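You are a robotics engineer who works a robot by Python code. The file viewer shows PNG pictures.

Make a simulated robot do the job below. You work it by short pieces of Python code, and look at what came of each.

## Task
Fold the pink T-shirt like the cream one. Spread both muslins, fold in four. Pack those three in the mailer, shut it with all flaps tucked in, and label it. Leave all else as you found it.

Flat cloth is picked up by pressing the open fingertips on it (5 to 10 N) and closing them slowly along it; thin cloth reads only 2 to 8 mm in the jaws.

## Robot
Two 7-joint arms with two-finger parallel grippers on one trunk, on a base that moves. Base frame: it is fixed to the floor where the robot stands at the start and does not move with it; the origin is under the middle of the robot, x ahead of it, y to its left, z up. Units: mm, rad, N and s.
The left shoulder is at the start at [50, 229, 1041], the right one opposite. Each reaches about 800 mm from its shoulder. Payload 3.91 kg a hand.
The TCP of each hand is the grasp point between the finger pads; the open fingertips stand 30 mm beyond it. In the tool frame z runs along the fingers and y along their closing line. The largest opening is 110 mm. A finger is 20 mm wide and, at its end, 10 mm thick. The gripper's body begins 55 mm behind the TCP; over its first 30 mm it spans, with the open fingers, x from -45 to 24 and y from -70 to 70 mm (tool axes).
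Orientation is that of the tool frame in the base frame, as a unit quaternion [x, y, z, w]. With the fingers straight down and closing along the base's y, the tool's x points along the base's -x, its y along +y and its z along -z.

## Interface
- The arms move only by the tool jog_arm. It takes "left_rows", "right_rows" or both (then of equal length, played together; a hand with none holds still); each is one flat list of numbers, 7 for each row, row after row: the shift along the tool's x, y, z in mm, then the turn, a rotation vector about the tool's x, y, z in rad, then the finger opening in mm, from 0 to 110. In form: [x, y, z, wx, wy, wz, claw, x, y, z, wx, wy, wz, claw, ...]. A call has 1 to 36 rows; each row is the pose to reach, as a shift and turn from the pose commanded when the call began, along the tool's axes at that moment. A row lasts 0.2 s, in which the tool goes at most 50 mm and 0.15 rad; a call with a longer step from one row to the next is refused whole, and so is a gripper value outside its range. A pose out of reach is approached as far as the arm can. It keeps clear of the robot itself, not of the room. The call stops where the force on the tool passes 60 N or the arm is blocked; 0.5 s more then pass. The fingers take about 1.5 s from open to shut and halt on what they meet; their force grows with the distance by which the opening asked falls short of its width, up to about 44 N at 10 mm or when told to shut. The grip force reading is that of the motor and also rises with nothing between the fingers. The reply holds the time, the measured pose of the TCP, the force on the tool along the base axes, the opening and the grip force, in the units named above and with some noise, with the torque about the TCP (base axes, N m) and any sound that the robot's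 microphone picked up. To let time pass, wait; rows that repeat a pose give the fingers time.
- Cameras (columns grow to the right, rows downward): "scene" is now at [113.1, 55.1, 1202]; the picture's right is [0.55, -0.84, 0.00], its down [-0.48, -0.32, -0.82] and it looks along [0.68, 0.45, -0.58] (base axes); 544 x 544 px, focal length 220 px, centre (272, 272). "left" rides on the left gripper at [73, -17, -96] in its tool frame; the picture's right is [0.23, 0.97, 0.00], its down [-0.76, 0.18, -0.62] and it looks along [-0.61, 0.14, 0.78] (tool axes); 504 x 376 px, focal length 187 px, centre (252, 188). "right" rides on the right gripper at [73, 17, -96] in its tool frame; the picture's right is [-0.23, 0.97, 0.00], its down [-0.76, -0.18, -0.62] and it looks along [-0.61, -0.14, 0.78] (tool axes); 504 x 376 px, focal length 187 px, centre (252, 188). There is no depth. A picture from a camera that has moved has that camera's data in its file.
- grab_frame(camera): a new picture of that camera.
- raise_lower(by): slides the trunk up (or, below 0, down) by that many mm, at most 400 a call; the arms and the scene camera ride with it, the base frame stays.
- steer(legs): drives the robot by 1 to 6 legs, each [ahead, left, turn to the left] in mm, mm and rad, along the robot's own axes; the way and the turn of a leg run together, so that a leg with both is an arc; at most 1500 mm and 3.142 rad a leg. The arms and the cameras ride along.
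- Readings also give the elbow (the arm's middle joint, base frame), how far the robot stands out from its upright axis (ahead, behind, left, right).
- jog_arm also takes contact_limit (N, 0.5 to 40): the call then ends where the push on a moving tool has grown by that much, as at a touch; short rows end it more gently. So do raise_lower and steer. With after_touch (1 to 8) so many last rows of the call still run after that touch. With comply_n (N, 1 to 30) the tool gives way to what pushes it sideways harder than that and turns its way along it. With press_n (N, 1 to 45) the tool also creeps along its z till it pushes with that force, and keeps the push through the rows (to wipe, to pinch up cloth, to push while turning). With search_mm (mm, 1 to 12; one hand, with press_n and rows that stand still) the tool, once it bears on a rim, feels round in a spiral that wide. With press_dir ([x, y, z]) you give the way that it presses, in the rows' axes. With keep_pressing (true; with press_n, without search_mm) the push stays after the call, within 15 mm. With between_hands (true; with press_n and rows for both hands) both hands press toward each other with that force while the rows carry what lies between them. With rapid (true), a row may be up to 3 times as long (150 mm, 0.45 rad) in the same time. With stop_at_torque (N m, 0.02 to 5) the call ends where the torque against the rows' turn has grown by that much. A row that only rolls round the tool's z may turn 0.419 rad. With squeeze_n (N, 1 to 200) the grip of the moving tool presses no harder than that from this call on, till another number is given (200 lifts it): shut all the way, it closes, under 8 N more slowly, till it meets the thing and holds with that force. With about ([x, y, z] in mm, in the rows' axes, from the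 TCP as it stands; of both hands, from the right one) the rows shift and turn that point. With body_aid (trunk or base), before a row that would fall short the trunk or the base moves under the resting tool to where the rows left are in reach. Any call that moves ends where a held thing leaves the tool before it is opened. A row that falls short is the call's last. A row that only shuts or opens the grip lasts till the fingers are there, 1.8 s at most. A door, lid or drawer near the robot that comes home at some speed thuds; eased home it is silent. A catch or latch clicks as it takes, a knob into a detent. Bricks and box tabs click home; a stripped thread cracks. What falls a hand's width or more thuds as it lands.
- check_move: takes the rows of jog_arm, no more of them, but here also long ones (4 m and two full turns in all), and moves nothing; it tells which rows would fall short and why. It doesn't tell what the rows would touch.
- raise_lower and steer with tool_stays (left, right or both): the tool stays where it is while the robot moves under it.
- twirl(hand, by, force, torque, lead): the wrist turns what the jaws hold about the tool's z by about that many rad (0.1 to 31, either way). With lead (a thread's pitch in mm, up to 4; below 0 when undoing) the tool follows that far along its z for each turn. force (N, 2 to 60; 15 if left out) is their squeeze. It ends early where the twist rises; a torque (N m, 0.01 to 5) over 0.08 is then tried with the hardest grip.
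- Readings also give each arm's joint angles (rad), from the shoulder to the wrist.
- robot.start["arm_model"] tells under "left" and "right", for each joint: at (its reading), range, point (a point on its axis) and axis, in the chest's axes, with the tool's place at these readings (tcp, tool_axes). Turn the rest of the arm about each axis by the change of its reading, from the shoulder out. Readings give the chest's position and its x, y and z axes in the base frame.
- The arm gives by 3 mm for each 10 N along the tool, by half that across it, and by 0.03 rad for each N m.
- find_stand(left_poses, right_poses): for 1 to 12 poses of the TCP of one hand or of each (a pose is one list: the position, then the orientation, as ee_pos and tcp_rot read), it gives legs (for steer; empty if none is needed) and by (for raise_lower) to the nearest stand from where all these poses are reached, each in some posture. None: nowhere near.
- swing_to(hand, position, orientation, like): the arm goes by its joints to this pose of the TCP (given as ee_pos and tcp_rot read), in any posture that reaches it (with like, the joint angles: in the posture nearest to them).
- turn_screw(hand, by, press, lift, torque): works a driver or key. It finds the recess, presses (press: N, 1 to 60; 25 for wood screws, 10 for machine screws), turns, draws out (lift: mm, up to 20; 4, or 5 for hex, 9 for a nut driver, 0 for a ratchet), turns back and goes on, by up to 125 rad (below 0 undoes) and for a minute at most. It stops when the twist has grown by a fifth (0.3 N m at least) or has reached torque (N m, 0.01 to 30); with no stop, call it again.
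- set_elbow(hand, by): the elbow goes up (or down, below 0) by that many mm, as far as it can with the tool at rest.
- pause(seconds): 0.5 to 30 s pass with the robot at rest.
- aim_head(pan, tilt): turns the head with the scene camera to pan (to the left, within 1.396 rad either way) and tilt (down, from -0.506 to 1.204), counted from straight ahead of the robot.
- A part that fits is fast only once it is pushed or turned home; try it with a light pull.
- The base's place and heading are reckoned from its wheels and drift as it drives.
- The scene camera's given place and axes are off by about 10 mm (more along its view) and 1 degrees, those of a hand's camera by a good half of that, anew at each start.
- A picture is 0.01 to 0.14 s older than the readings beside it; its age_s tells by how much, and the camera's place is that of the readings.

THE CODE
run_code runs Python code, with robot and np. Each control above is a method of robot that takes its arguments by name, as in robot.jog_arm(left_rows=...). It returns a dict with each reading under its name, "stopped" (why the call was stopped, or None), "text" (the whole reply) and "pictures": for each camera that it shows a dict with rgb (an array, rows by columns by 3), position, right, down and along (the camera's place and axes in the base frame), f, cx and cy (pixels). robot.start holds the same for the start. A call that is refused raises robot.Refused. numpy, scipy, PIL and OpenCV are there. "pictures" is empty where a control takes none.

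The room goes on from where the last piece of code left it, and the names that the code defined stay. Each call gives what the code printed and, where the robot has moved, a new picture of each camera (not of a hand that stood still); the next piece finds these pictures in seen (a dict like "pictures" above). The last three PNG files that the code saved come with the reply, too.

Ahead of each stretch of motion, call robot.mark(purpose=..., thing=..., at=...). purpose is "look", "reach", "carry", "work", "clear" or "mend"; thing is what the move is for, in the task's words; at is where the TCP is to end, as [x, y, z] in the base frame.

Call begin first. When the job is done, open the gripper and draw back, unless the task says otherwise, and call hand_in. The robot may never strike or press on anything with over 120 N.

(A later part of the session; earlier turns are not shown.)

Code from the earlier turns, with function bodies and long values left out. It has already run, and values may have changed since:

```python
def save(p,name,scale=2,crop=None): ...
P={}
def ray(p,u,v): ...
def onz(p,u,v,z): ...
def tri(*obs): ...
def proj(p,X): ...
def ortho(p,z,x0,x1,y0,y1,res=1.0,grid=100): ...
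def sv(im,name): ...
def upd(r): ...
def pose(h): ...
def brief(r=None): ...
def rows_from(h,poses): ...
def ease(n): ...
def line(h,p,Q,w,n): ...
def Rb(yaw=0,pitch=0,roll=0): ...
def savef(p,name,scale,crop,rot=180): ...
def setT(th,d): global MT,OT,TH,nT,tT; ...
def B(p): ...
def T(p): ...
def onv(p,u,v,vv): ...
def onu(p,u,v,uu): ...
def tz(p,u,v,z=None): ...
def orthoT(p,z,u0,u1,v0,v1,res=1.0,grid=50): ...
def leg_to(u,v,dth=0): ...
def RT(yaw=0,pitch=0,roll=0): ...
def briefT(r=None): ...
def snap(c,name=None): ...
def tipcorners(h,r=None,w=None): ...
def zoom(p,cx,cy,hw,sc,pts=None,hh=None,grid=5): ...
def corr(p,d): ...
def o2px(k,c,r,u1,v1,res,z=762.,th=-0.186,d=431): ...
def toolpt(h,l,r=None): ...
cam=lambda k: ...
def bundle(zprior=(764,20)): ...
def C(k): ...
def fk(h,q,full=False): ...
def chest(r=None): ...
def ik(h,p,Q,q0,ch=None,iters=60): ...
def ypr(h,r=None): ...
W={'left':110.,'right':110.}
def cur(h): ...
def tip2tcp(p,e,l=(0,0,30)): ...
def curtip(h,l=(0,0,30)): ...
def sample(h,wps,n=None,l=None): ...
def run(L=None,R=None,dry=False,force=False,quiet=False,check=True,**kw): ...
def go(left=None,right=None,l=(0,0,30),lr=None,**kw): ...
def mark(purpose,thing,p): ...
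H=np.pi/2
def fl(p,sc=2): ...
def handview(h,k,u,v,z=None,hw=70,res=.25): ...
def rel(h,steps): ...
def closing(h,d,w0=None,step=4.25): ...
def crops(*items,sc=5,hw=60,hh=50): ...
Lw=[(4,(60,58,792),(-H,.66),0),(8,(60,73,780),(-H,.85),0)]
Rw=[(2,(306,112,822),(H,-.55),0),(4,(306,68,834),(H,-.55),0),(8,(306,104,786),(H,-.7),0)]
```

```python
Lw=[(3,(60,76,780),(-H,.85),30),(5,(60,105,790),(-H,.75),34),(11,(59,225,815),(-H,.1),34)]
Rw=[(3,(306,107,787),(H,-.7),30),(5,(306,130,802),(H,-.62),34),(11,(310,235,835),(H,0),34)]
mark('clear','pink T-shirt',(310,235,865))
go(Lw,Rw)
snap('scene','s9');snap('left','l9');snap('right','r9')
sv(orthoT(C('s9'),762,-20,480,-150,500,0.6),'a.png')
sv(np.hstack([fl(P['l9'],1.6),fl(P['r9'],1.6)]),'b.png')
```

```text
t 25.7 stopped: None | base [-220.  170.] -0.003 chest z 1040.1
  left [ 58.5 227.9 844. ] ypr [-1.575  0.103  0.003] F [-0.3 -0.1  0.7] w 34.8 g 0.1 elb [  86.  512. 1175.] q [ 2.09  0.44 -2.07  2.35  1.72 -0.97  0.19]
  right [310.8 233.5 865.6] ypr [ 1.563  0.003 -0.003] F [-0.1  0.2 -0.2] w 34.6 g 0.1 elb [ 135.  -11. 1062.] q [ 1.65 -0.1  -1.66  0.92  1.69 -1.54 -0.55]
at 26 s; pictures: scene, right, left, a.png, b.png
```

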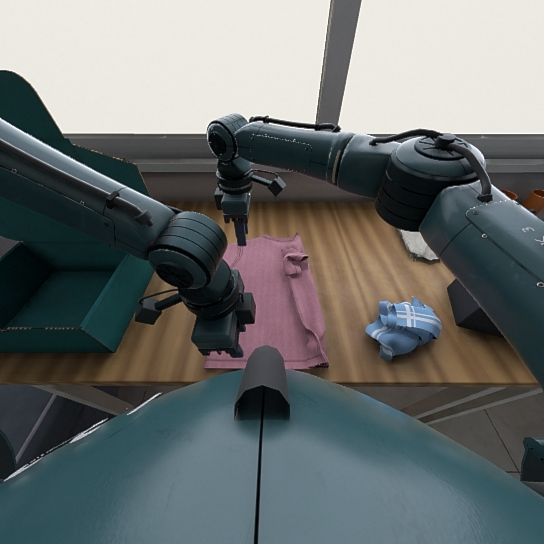

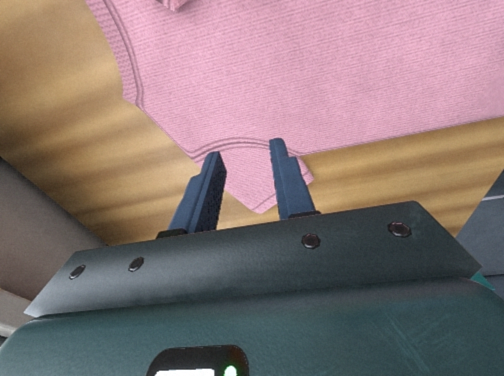

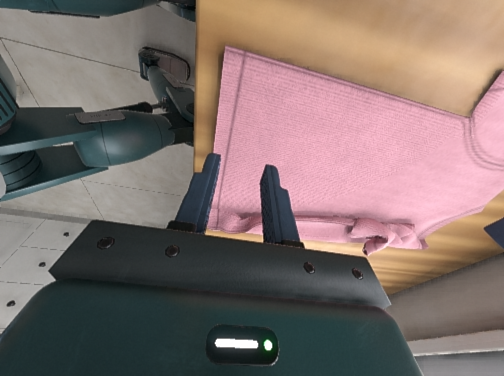

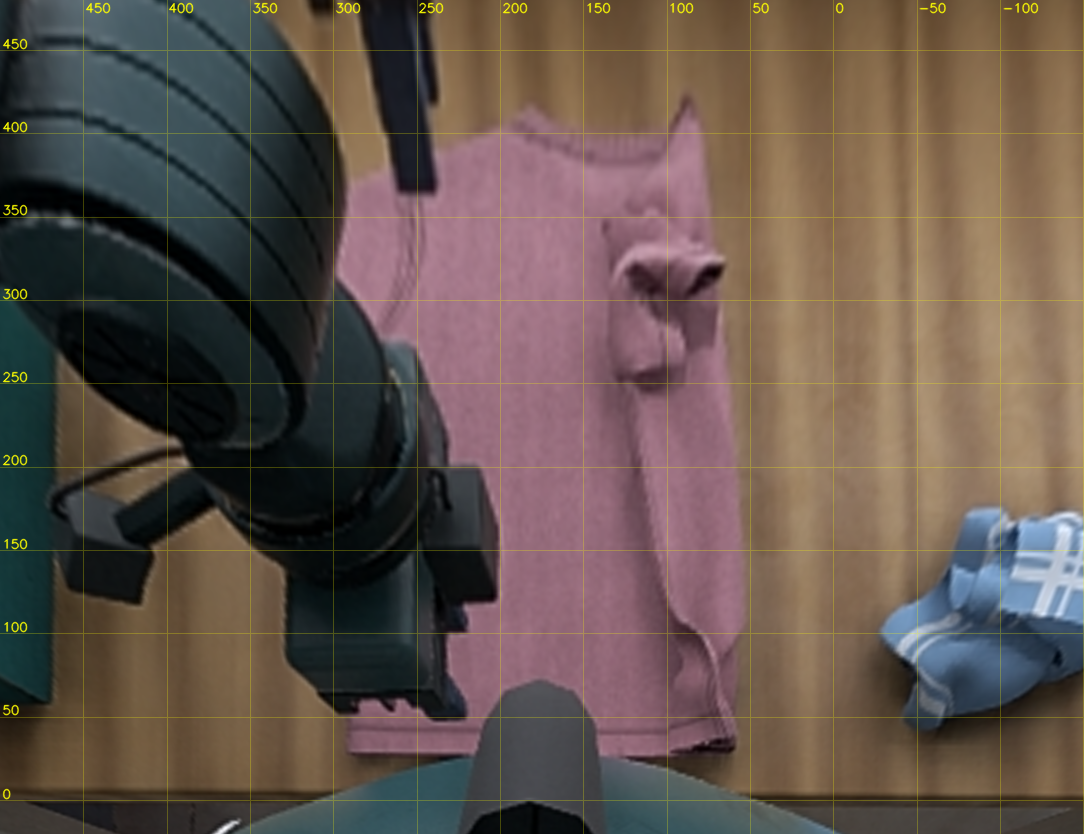

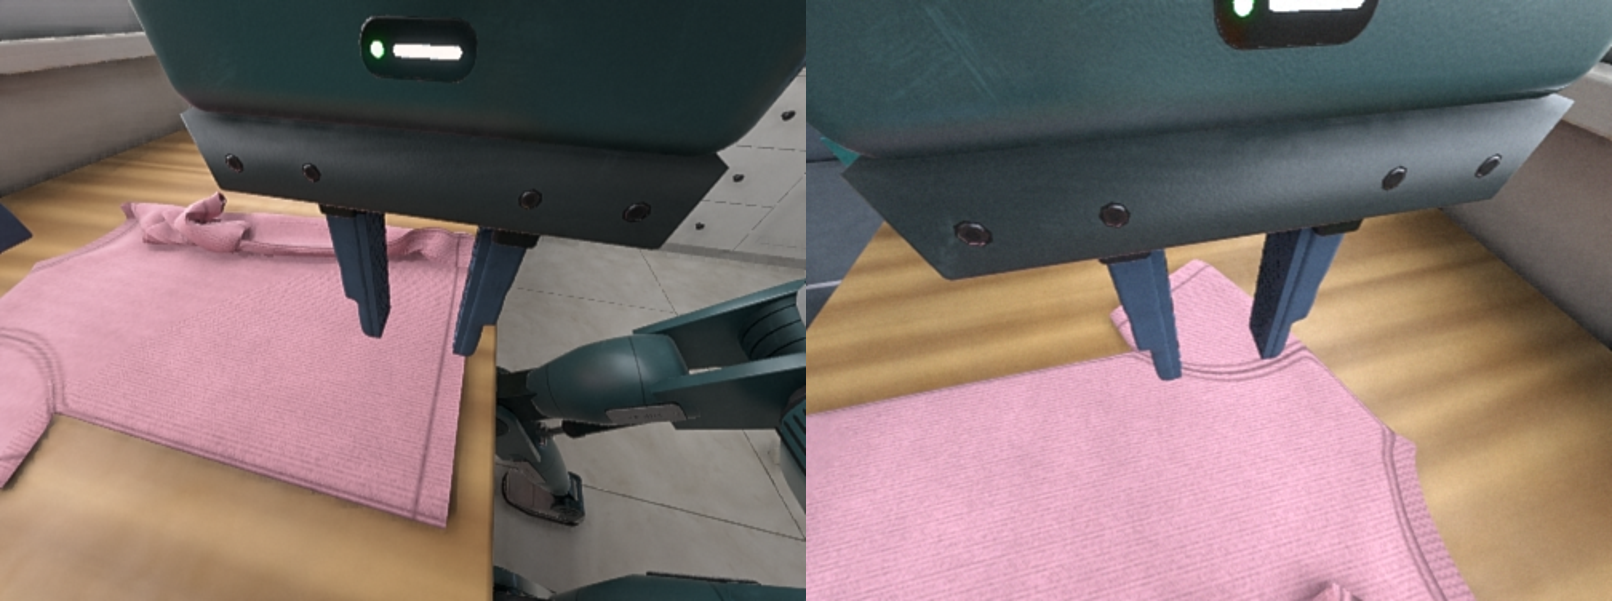

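```python
sv(np.hstack([zoom(P['s9'],296,262,26,12),zoom(P['s9'],314,352,26,12)]),'a.png')
sv(zoom(P['l9'],390,232,50,12,hh=30),'b.png'); sv(zoom(P['l9'],245,222,50,12,hh=30),'c.png')
```

```text
at 26 s; pictures: a.png, b.png, c.png
```

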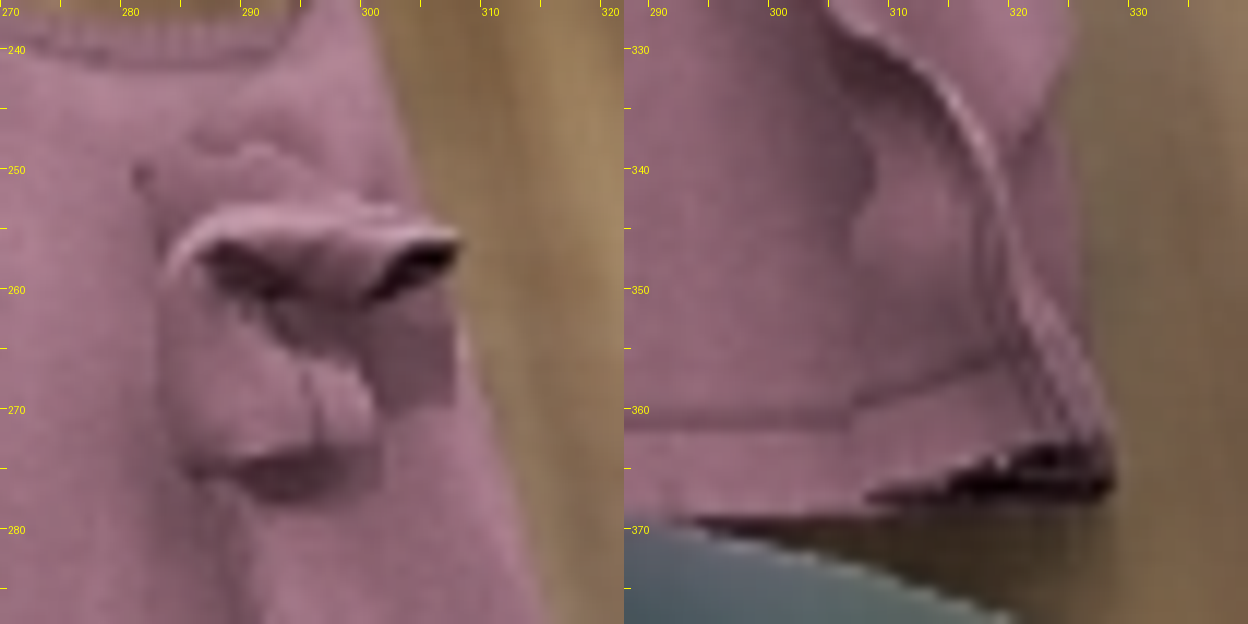

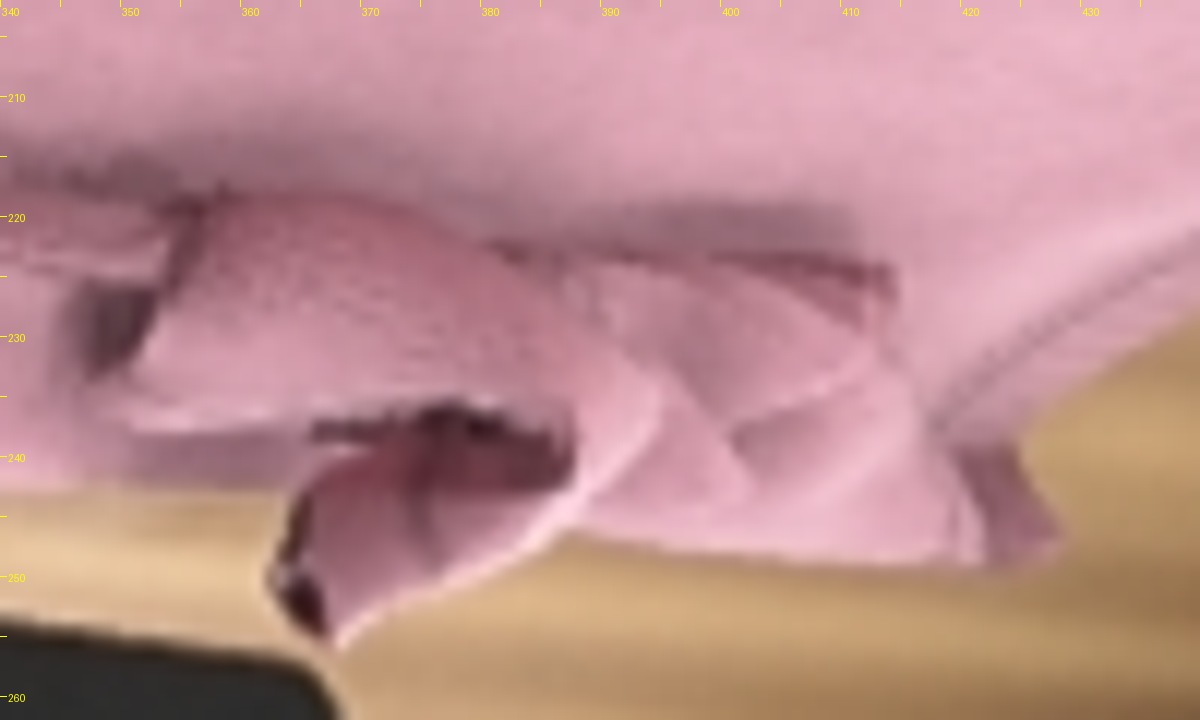

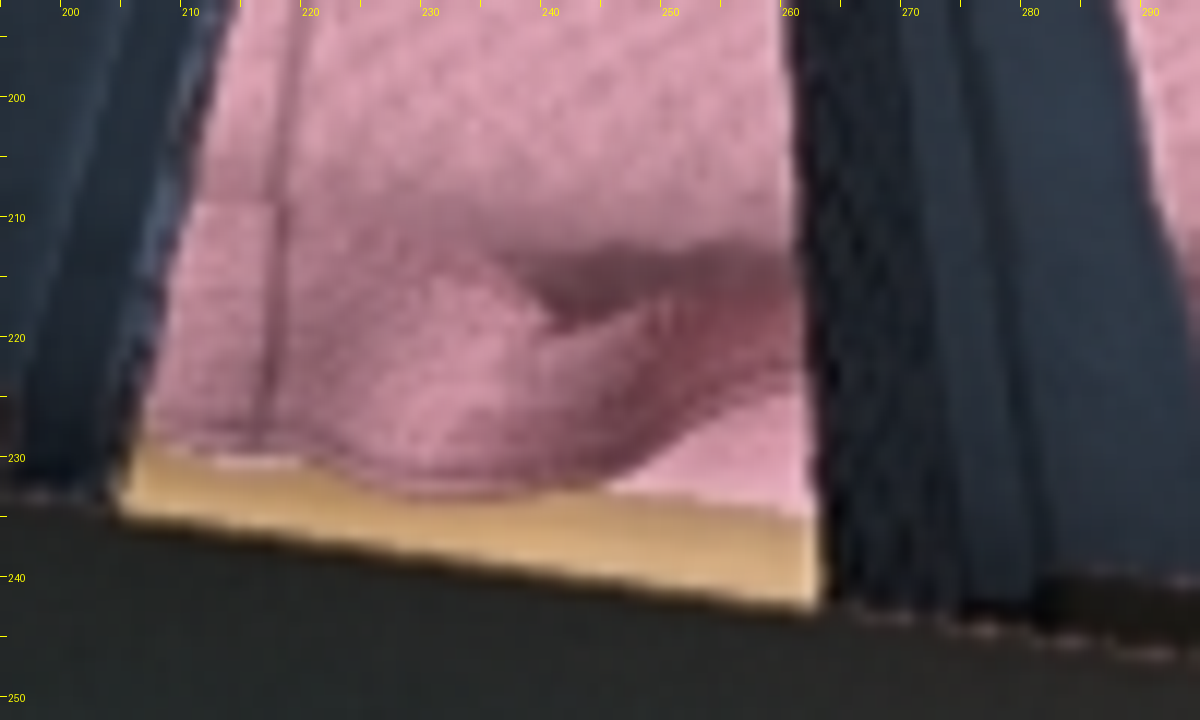

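```python
def triT(*obs):
    X,e=tri(*[(C(k),u,v) for k,u,v in obs]); return T(X).round(1),e
print('tip',triT(('s9',308.5,255.5),('l9',368,256.3)))
print('cuff mid',triT(('s9',300.5,261),('l9',365.5,243)))
print('lower tip',triT(('s9',301,274),('l9',350,237.5)))
print('bend top',triT(('s9',286,256),('l9',394,234)))
print('neck',triT(('s9',298,231.5),('l9',429,247)))
print('hem stitch end',triT(('s9',322,354.5),('l9',216.5,230)))
print('hem stitch turn',triT(('s9',306.5,360),('l9',218.3,209)))
for px in [(232,233.5),(245,232),(225,232)]:
    o,d=ray(C('l9'),*px)
    for z in (770,780,790,800):
        X=o+d*(z-o[2])/d[2]; print(px,T(X).round(),proj(C('s9'),X).round(1))
```

```text
tip (array([301.7,  70.4, 786.1]), [1.3, 1.3])
cuff mid (array([290.1,  90.5, 775.1]), [0.7, 0.7])
lower tip (array([257.2,  92.9, 768.7]), [4.0, 4.0])
bend top (array([308.7, 127.9, 777.2]), [0.9, 0.9])
neck (array([432.3,  84.6, 759.5]), [0.4, 0.4])
hem stitch end (array([ 47.6,  72.1, 777.2]), [0.1, 0.1])
hem stitch turn (array([ 44.6,  99. , 758.3]), [0.4, 0.4])
(232, 233.5) [ 73.  57. 770.] [327.3 342.9]
(232, 233.5) [ 71.  73. 780.] [320.  341.5]
(232, 233.5) [ 70.  89. 790.] [312.5 340.1]
(232, 233.5) [ 68. 105. 800.] [304.6 338.7]
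(245, 232) [ 92.  66. 770.] [321.  333.6]
(245, 232) [ 90.  82. 780.] [314.2 332.7]
(245, 232) [ 87.  97. 790.] [307.1 331.7]
(245, 232) [ 84. 113. 800.] [299.7 330.7]
(225, 232) [ 62.  58. 770.] [327.4 348.6]
(225, 232) [ 61.  74. 780.] [320.1 347. ]
(225, 232) [ 60.  90. 790.] [312.4 345.4]
(225, 232) [ 59. 106. 800.] [304.4 343.6]
at 26 s; pictures: none, as the robot has not moved
```

```python
Lw=[(7,(62,130,825),(-.75,0,.1),44),(13,(53,84,800),(0,0,.2),48)]
Rw=[(7,(302,130,845),(.75,0,.2),44),(13,(298,81,806),(0,0,.35),44)]
mark('mend','pink T-shirt',(298,71,834))
go(Lw,Rw)
snap('scene','s10');snap('left','l10');snap('right','r10')
sv(crops('l10','r10',hw=70,hh=70),'a.png')
```

```text
left max step 19.3 0.165
right max step 20.9 0.167
Traceback (most recent call last):
  File "code25", line 5, in <module>
    go(Lw,Rw)
    ~~^^^^^^^
  File "code15", line 43, in go
    return run(sample('left',left,l=l) if left else None,sample('right',right,l=lr or l) if right else None,**kw)
  File "code15", line 37, in run
    r=upd(robot.jog_arm(**a,**kw))
          ~~~~~~~~~~~~~^^^^^^^^^^
Refused: row 5 steps farther than a row can; nothing moved
at 26 s; pictures: scene
```

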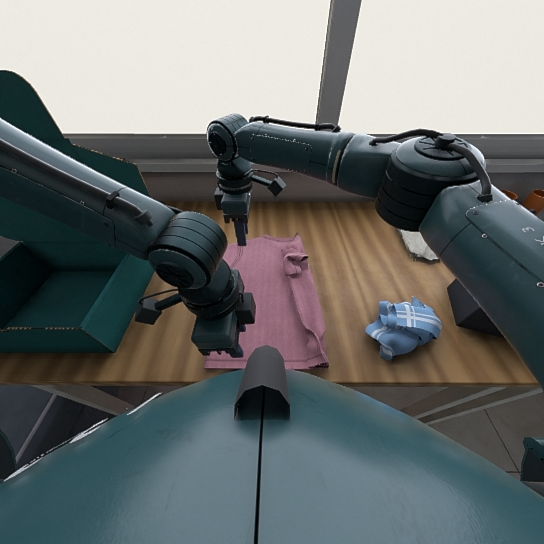

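```python
def steps(h,X):
    ps=np.array([pose(h)[0]]+[x[0] for x in X]); Qs=[pose(h)[1]]+[x[1] for x in X]
    return max(np.linalg.norm(np.diff(ps,axis=0),axis=1).max()/49,max((Qs[i].inv()*Qs[i+1]).magnitude() for i in range(len(X)))/.147)
def go(left=None,right=None,l=(0,0,30),lr=None,**kw):
    n0=max(w[-1][0] for w in (left,right) if w); n=n0
    while True:
        f=n/n0
        sc=lambda ws:[(w[0]*f,)+tuple(w[1:]) for w in ws]
        L=sample('left',sc(left),n=n,l=l) if left else None; R=sample('right',sc(right),n=n,l=lr or l) if right else None
        m=max(steps(h,X) for h,X in(('left',L),('right',R)) if X)
        if m<=1 or kw.get('rapid'): break
        n+=1
    if n>36: print('too long',n); return None
    return run(L,R,**kw)
go(Lw,Rw)
snap('scene','s10');snap('left','l10');snap('right','r10')
sv(crops('l10','r10',hw=70,hh=70),'a.png')
```

```text
t 29.1 stopped: None | base [-220.  170.] -0.003 chest z 1039.7
  left [ 53.3  78.4 829.2] ypr [ 0.003 -0.003  0.203] F [ 0.7 -0.1  0.6] w 48.3 g 0.0 elb [  89.  291. 1177.] q [ 2.09 -0.28 -2.    1.75  2.1  -1.17  1.76]
  right [298.9  71.5 833.5] ypr [0.001 0.001 0.354] F [-0.4  0.  -0.2] w 44.7 g 0.0 elb [  97. -217. 1036.] q [ 1.56  0.59 -1.65  1.49  1.8  -1.22  0.85]
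at 29 s; pictures: scene, right, left, a.png
```

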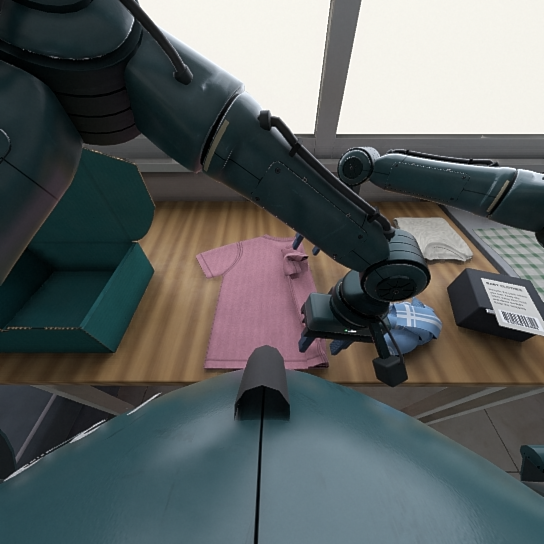

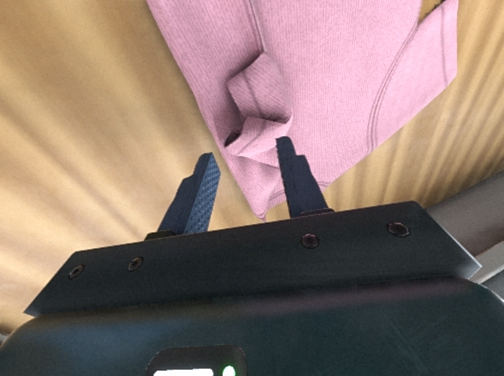

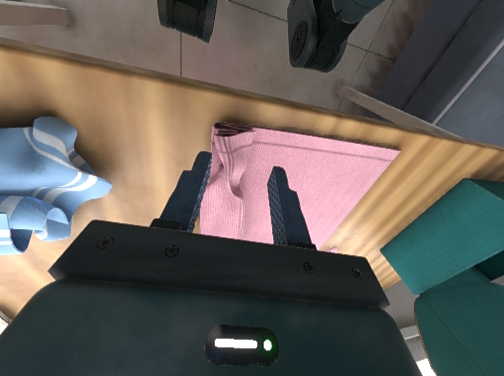

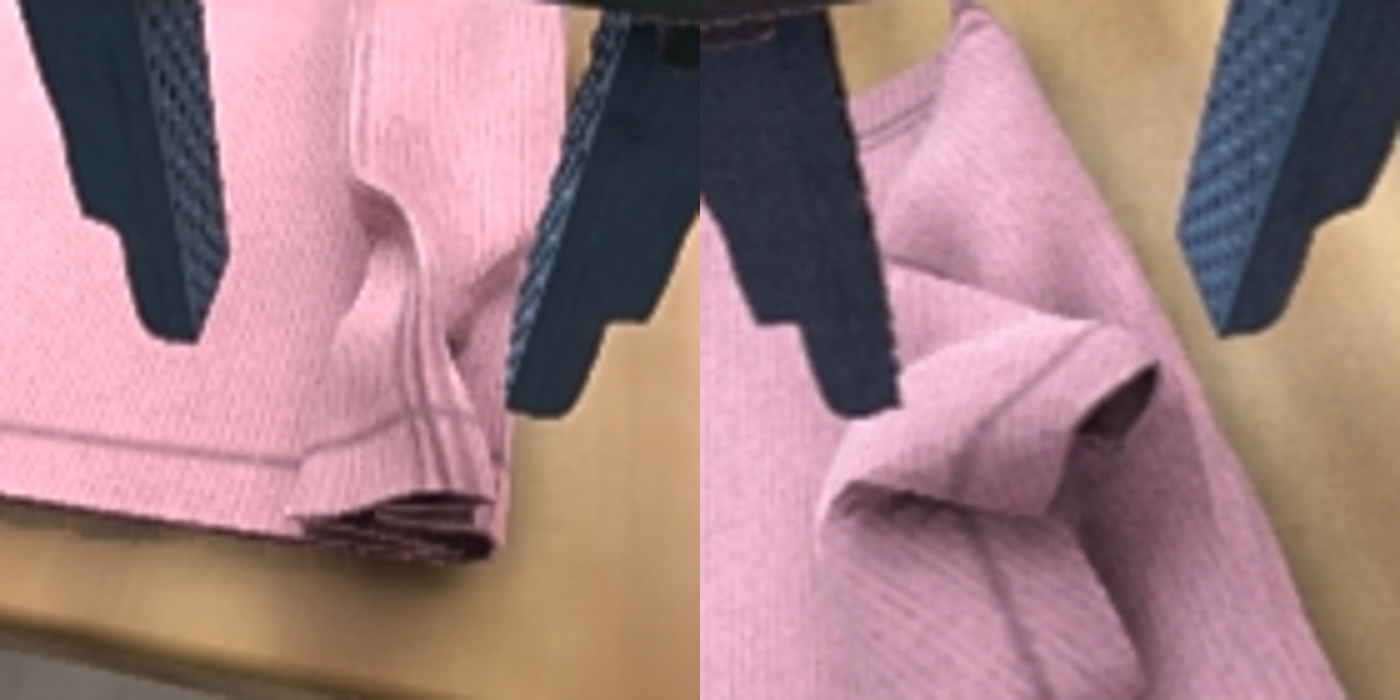

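```python
print('tip',triT(('s9',308.5,255.5),('l9',368,256.3),('r10',224,147.3)))
print('cuffmid',triT(('s9',300.5,261),('l9',365.5,243),('r10',247,117.5)))
print('hem corner',triT(('s9',327.3,362.3),('l10',214.4,135.6)))
print('hem stitch',triT(('s9',322,354.5),('l9',216.5,230),('l10',228,152.5)))
print('fold',triT(('s9',329,366),('l10',214,126)))
print('turn',triT(('s9',306.5,360),('l9',218.3,209),('l10',253,142.5)))
```

```text
tip (array([296.8,  71.8, 788. ]), [1.3, 3.5, 3.7])
cuffmid (array([282. ,  94.9, 780.8]), [3.9, 2.5, 2.5])
hem corner (array([ 36.7,  63.1, 774. ]), [2.2, 2.2])
hem stitch (array([ 48. ,  74.2, 779.7]), [2.0, 1.1, 2.2])
fold (array([ 29.3,  61.6, 774.1]), [1.4, 1.4])
turn (array([ 45. , 100.5, 760.6]), [1.8, 0.7, 1.8])
at 29 s; pictures: none, as the robot has not moved
```

```python
Lw=[(4,(58,89,775),(0,0,.2),48),(10,(58,91,774),(0,0,.2),0),(12,(58,91,774),(0,0,.2),0)]
Rw=[(4,(298,90,780),(0,0,.35),44),(10,(298,92,779),(0,0,.35),0),(12,(298,92,779),(0,0,.35),0)]
mark('mend','pink T-shirt',(298,82,807))
go(Lw,Rw)
snap('scene','s11');snap('left','l11');snap('right','r11')
sv(crops('l11','r11',hw=70,hh=70),'a.png')
```

```text
t 49.2 stopped: None | base [-220.  170.] -0.003 chest z 1040.8
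  left [ 58.6  85.2 803.7] ypr [-0.002  0.004  0.195] F [ 0.5 -0.1  0.6] w 3.0 g 21.7 elb [ 106.  299. 1147.] q [ 1.97 -0.26 -2.01  1.76  1.96 -1.19  1.81]
  right [297.9  81.7 807.3] ypr [0.003 0.003 0.345] F [-0.4  0.1 -0.2] w 2.6 g 34.1 elb [ 102. -208. 1025.] q [ 1.52  0.55 -1.67  1.48  1.76 -1.17  0.86]
at 49 s; pictures: scene, right, left, a.png
```

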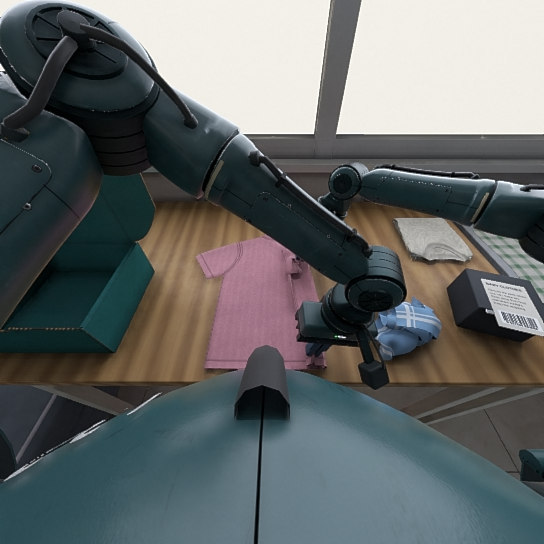

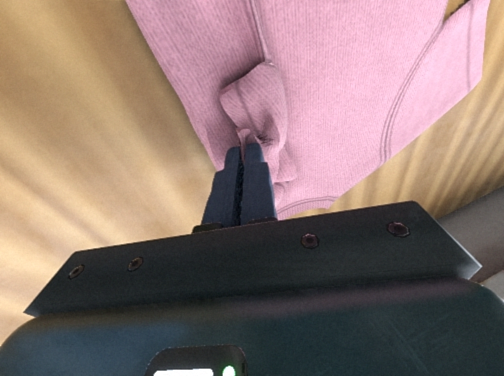

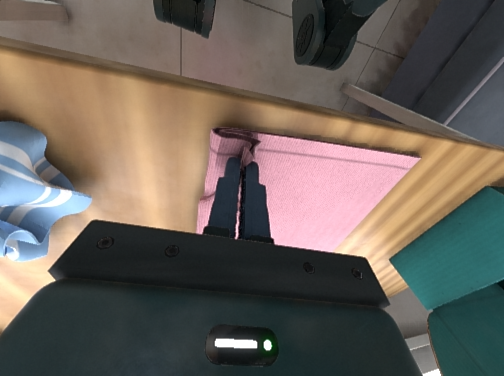

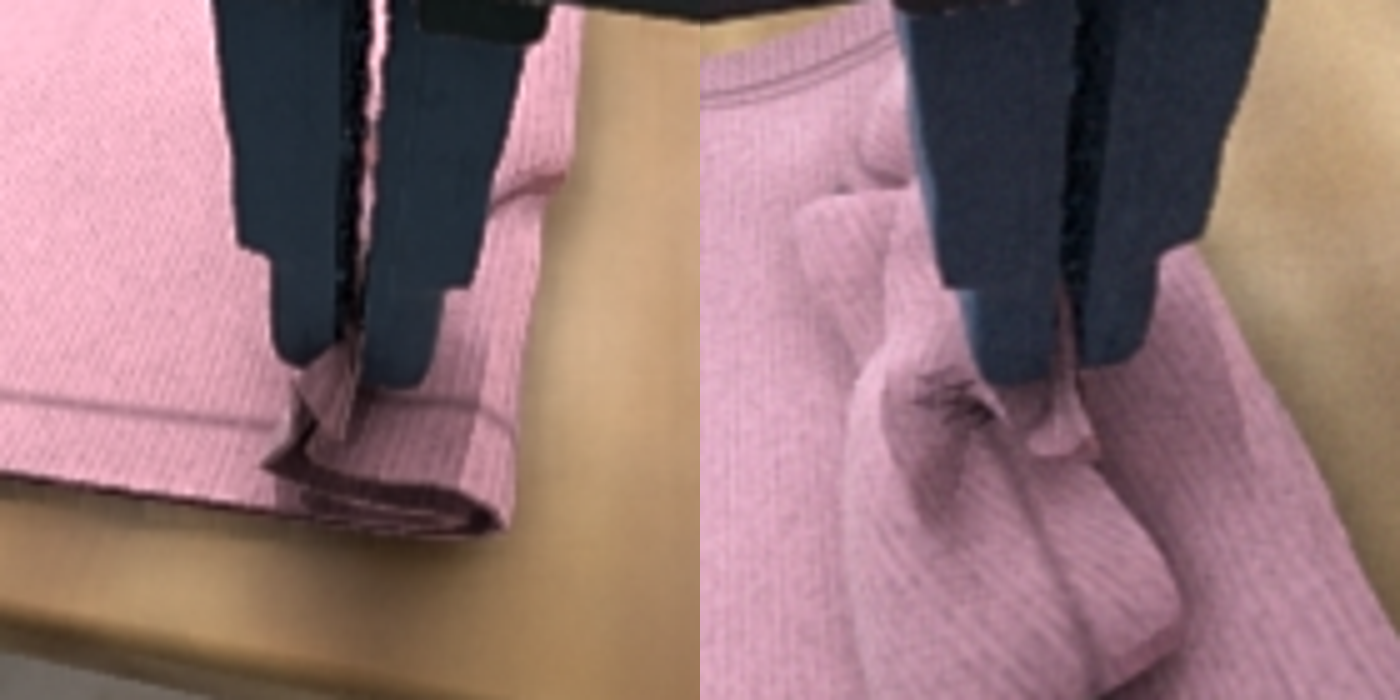

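```python
Lw=[(5,(58,100,778),(0,0,-.2),0),(11,(57,111,773),(0,0,-.6),0)]
Rw=[(3,(303,118,808),(0,.05,.1),0),(7,(311,168,806),(0,.15,-.25),0),(11,(316,196,778),(0,.2,-.5),0)]
mark('mend','pink T-shirt',(311,210,804))
go(Lw,Rw)
snap('scene','s12');snap('left','l12');snap('right','r12')
sv(orthoT(C('s12'),762,-20,480,-150,500,0.6),'a.png')
sv(np.hstack([fl(P['l12'],1.6),fl(P['r12'],1.6)]),'b.png')
```

```text
t 51.9 stopped: None | base [-220.  170.] -0.003 chest z 1039.0
  left [ 56.5 127.8 797.8] ypr [-0.001 -0.001 -0.6  ] F [-0.9  0.1  0.6] w 3.0 g 22.1 elb [ 121.  490. 1102.] q [ 1.82  0.36 -2.13  2.28  1.07 -0.52  2.16]
  right [310.9 210.  804.4] ypr [-0.003  0.195 -0.496] F [-0.8 -0.  -0.6] w 2.5 g 34.2 elb [ 115.   59. 1041.] q [ 1.61 -0.34 -1.99  0.76  1.52 -1.66  1.13]
at 52 s; pictures: scene, right, left, a.png, b.png
```

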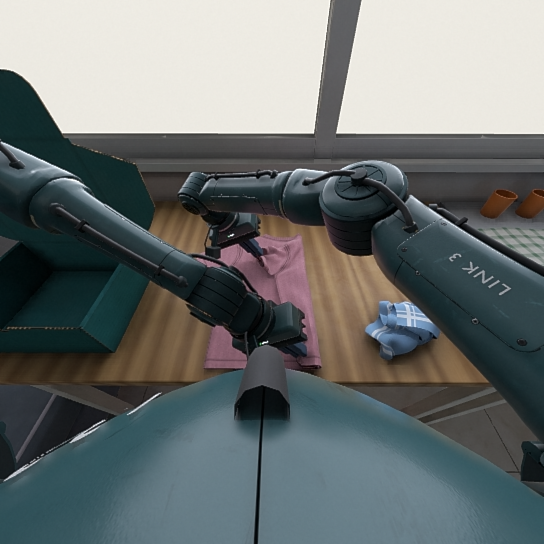

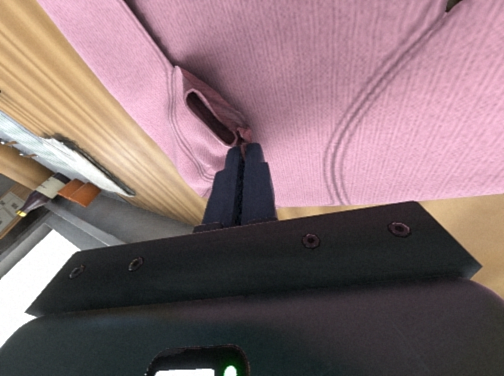

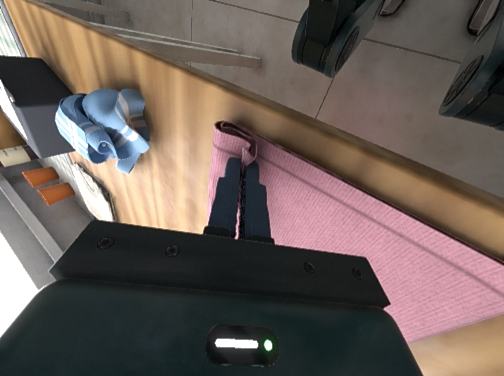

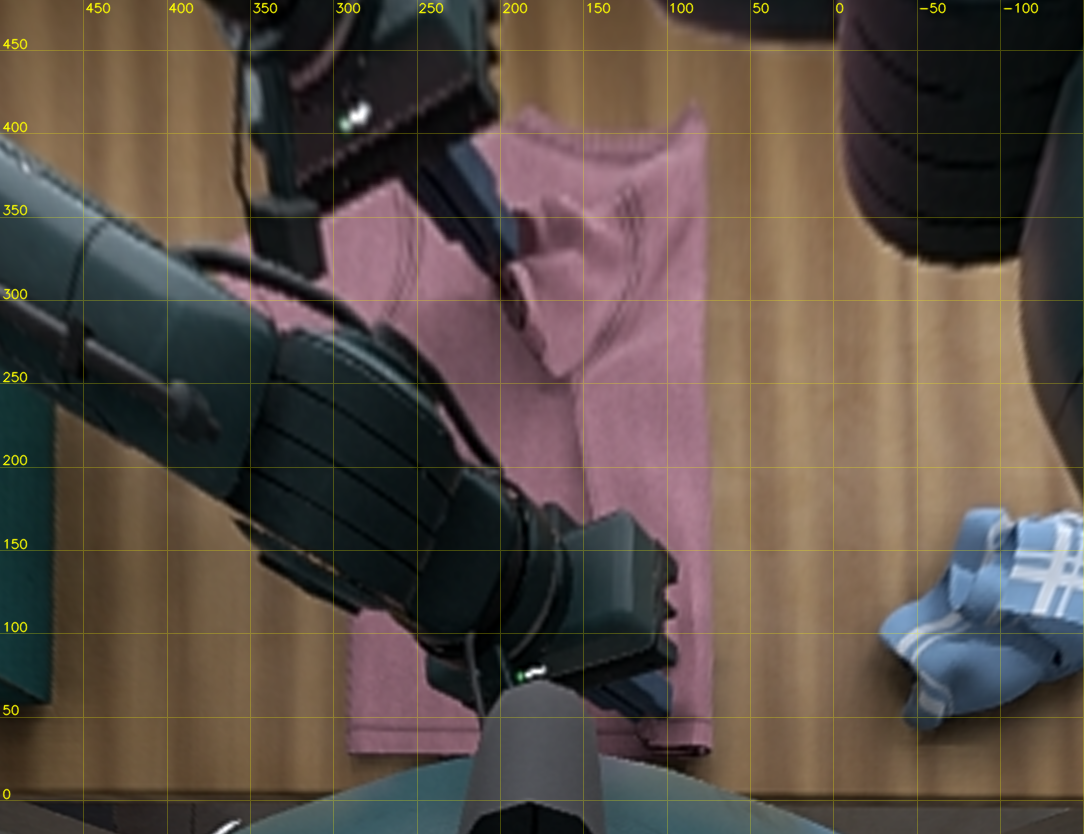

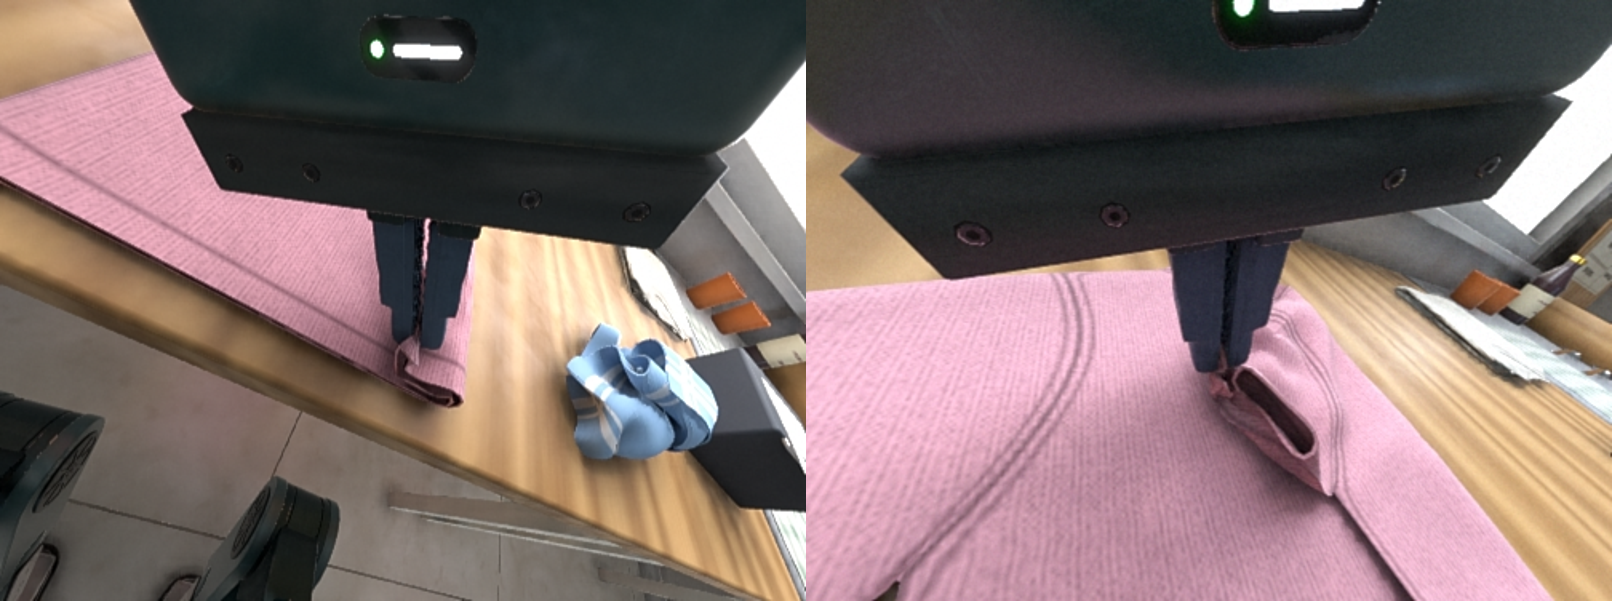

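```python
s3=C('s3')
for px in [(135.5,163.8),(145,182),(155.5,205),(153,222),(148,233),(142,239),(133,241)]: print(px,onu(s3,*px,272).round())
Lw=[(2,(57,114,774),(0,0,-.6),18),(4,(56,135,790),(0,0,-.55),26),(11,(46,262,805),(0,-.05,-.05),26),(14,(45,274,782),(0,-.08,0),26)]
Rw=[(2,(316,199,779),(0,.2,-.5),18),(4,(313,218,797),(0.03,.2,-.42),26),(10,(294,300,806),(.42,.28,0),26),(14,(293,326,782),(.508,.28,0),26)]
mark('reach','pink T-shirt',(286,322,811))
go(Lw,Rw)
snap('scene','s13');snap('left','l13');snap('right','r13')
sv(orthoT(C('s13'),762,-20,480,-150,500,0.6),'a.png')
sv(np.hstack([handview('left','l13',45,274,760),handview('right','r13',293,326,760)]),'b.png')
```

```text
(135.5, 163.8) [ 272.  392. 1029.]
(145, 182) [272. 390. 998.]
(155.5, 205) [272. 389. 952.]
(153, 222) [272. 410. 912.]
(148, 233) [272. 433. 884.]
(142, 239) [272. 453. 867.]
(133, 241) [272. 476. 861.]
t 55.3 stopped: None | base [-220.  170.] -0.003 chest z 1040.2
  left [ 47.6 274.5 812.3] ypr [ 0.002 -0.076 -0.001] F [0.4 0.3 0.3] w 26.1 g 0.0 elb [  80.  512. 1185.] q [ 2.14  0.43 -2.28  2.38  1.76 -0.9   1.67]
  right [285.5 322.  810.3] ypr [ 0.509  0.28  -0.001] F [-0.4  0.  -0.1] w 25.6 g 0.2 elb [ 128.   22. 1044.] q [ 1.6  -0.21 -1.79  1.06  1.5  -1.19  0.8 ]
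at 55 s; pictures: scene, right, left, a.png, b.png
```

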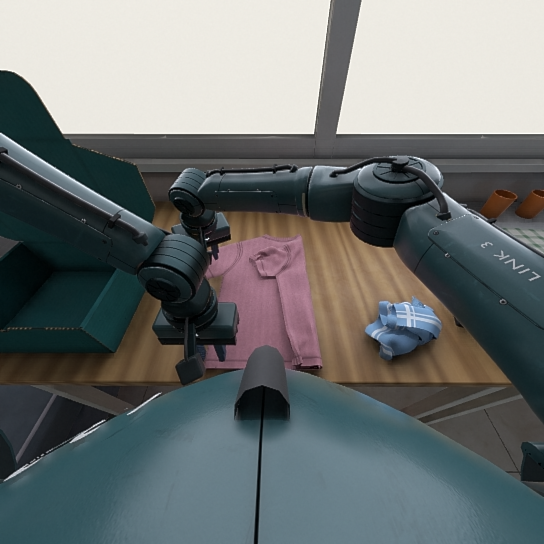

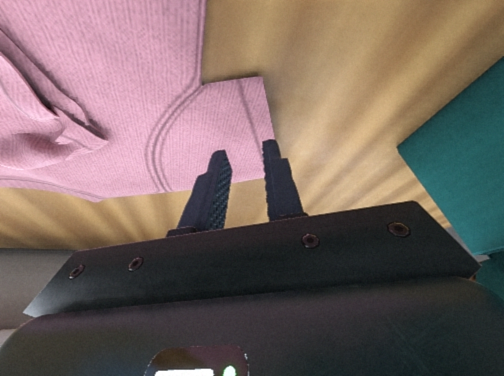

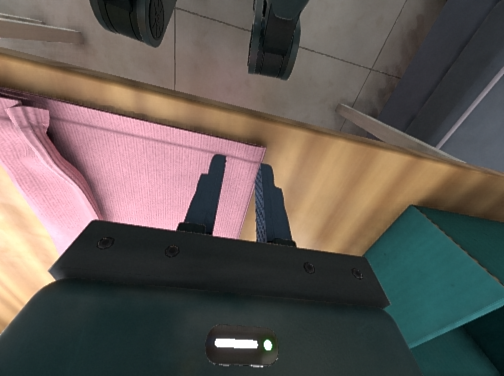

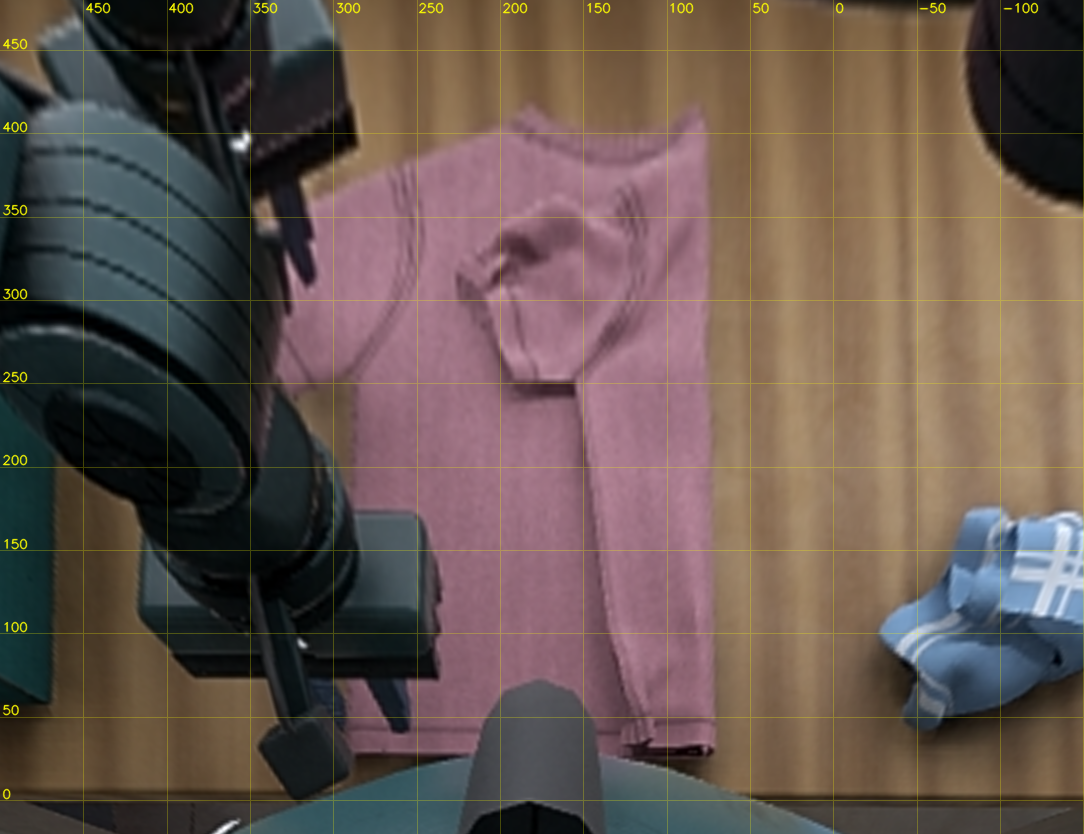

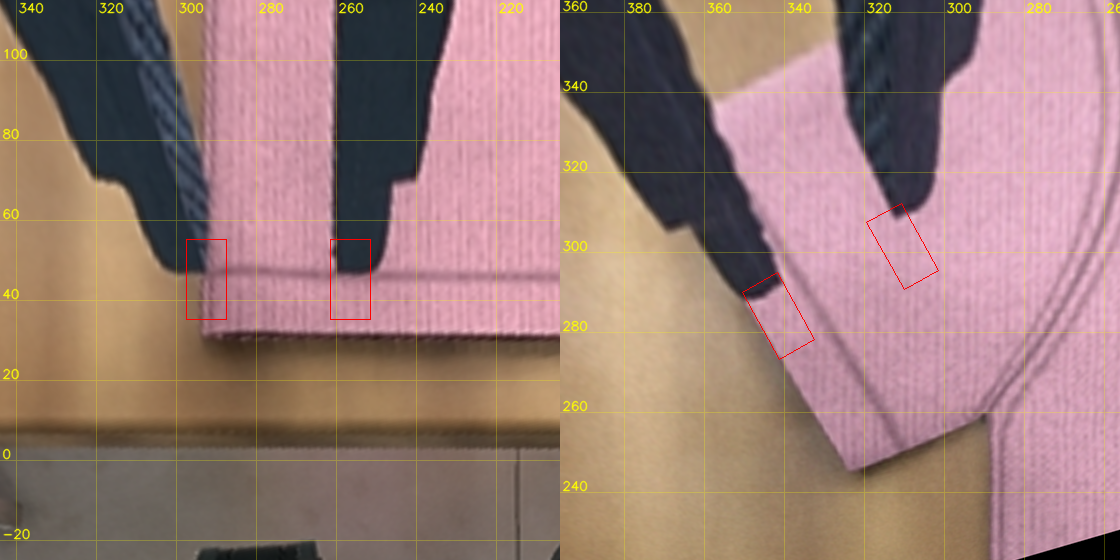

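```python
def descend(h,tip,w=None,n=3,hold=4):
    w=W[h] if w is None else w
    d=np.asarray(tip,float)-curtip(h)
    return rel(h,[(np.r_[d[:2]*min(1,1.5*t),d[2]*t],w) for t in ease(n)]+[(d,w)]*hold)
mark('reach','pink T-shirt',(290,329,791))
r=run(descend('left',(45,275,768)),descend('right',(297,333,770)),press_n=7)
print(curtip('left'),curtip('right'))
if min(r['left_ft_force'][2],r['right_ft_force'][2])>4:
    mark('work','pink T-shirt',(295,320,791))
    run(closing('left',(0,-11,0)),closing('right',(5,-9,0)),press_n=7)
snap('left','l14');snap('right','r14'); sv(crops('l14','r14'),'a.png')
```

```text
t 56.8 stopped: None | base [-220.  170.] -0.003 chest z 1040.2
  left [ 46.7 274.5 791.2] ypr [ 0.002 -0.078 -0.001] F [-0.   2.2  7.5] w 25.9 g 0.0 elb [  91.  504. 1172.] q [ 2.09  0.4  -2.32  2.36  1.67 -0.86  1.72]
  right [292.5 330.8 789.7] ypr [ 0.509  0.282 -0.001] F [-2.6 -0.7  7.2] w 25.6 g 0.0 elb [ 124.   37. 1027.] q [ 1.54 -0.26 -1.8   0.96  1.48 -1.17  0.76]
[ 44.33654927 274.43151084 761.29179826] [299.82443712 334.84305143 760.88875767]
t 58.6 stopped: None | base [-220.  170.] -0.003 chest z 1040.1
  left [ 47.  263.8 791.4] ypr [ 0.004 -0.076  0.001] F [-0.1  2.5 10. ] w 3.9 g 7.5 elb [  96.  494. 1171.] q [ 2.08  0.37 -2.29  2.35  1.68 -0.87  1.74]
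  right [297.  323.3 789.8] ypr [0.512 0.285 0.002] F [-1.8  1.6  6. ] w 4.3 g 8.0 elb [ 126.   30. 1027.] q [ 1.54 -0.24 -1.79  0.98  1.48 -1.16  0.74]
at 59 s; pictures: scene, right, left, a.png
```

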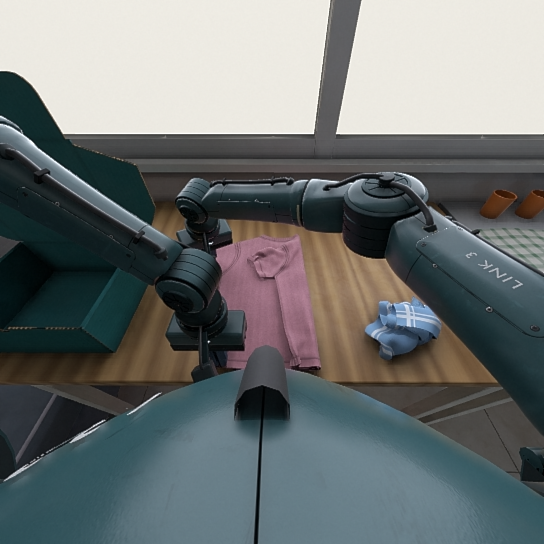

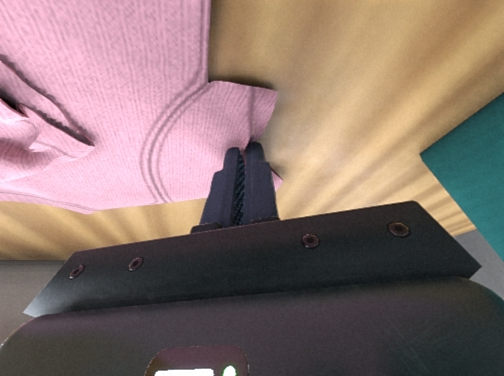

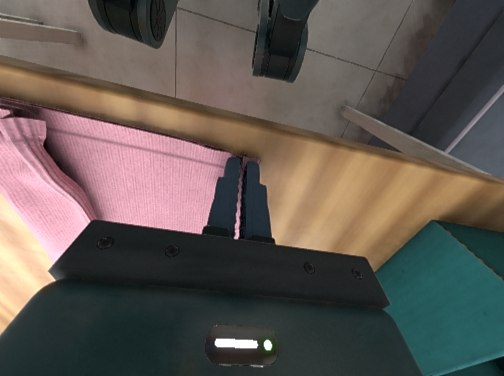

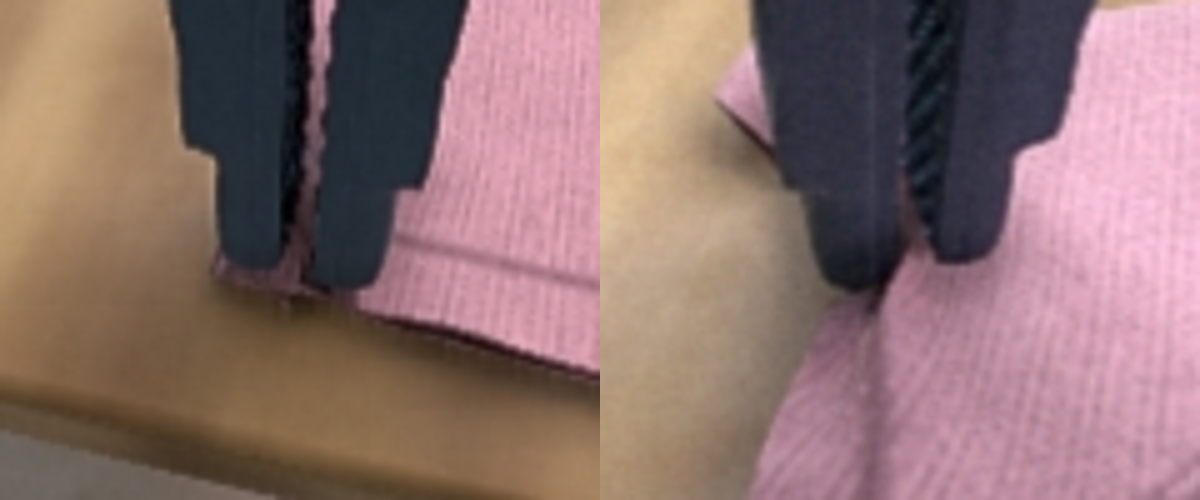

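```python
Lw=[(3,(45,256,779),(0,-.06,.1),0),(6,(45,238,790),(0,-.03,.28),0),(9,(45,221,786),(0,0,.46),0),(12,(45,210,775),(0,0,.6),0)]
Rw=[(3,(305,302,808),(.35,.24,.12),0),(6,(305,245,840),(.08,.17,.3),0),(9,(305,187,826),(-.2,.08,.5),0),(12,(305,153,787),(-.4,0,.65),0)]
mark('work','pink T-shirt',(298,136,811))
go(Lw,Rw)
snap('scene','s15');snap('left','l15');snap('right','r15')
sv(orthoT(C('s15'),762,-20,480,-150,500,0.6),'a.png')
sv(np.hstack([fl(P['l15'],1.6),fl(P['r15'],1.6)]),'b.png')
```

```text
t 61.6 stopped: None | base [-220.  170.] -0.003 chest z 1039.9
  left [ 44.6 192.8 797.6] ypr [-0.001 -0.006  0.603] F [ 1.1 -0.2  1. ] w 3.4 g 5.7 elb [ 105.  304. 1152.] q [ 1.99 -0.25 -2.14  1.9   2.04 -1.41  1.83]
  right [298.4 135.6 807.9] ypr [-0.402 -0.001  0.642] F [-0.5 -0.1 -0.4] w 4.0 g 5.9 elb [  93. -220.  999.] q [ 1.42  0.6  -1.62  1.66  1.52 -0.81  1.43]
at 62 s; pictures: scene, right, left, a.png, b.png
```

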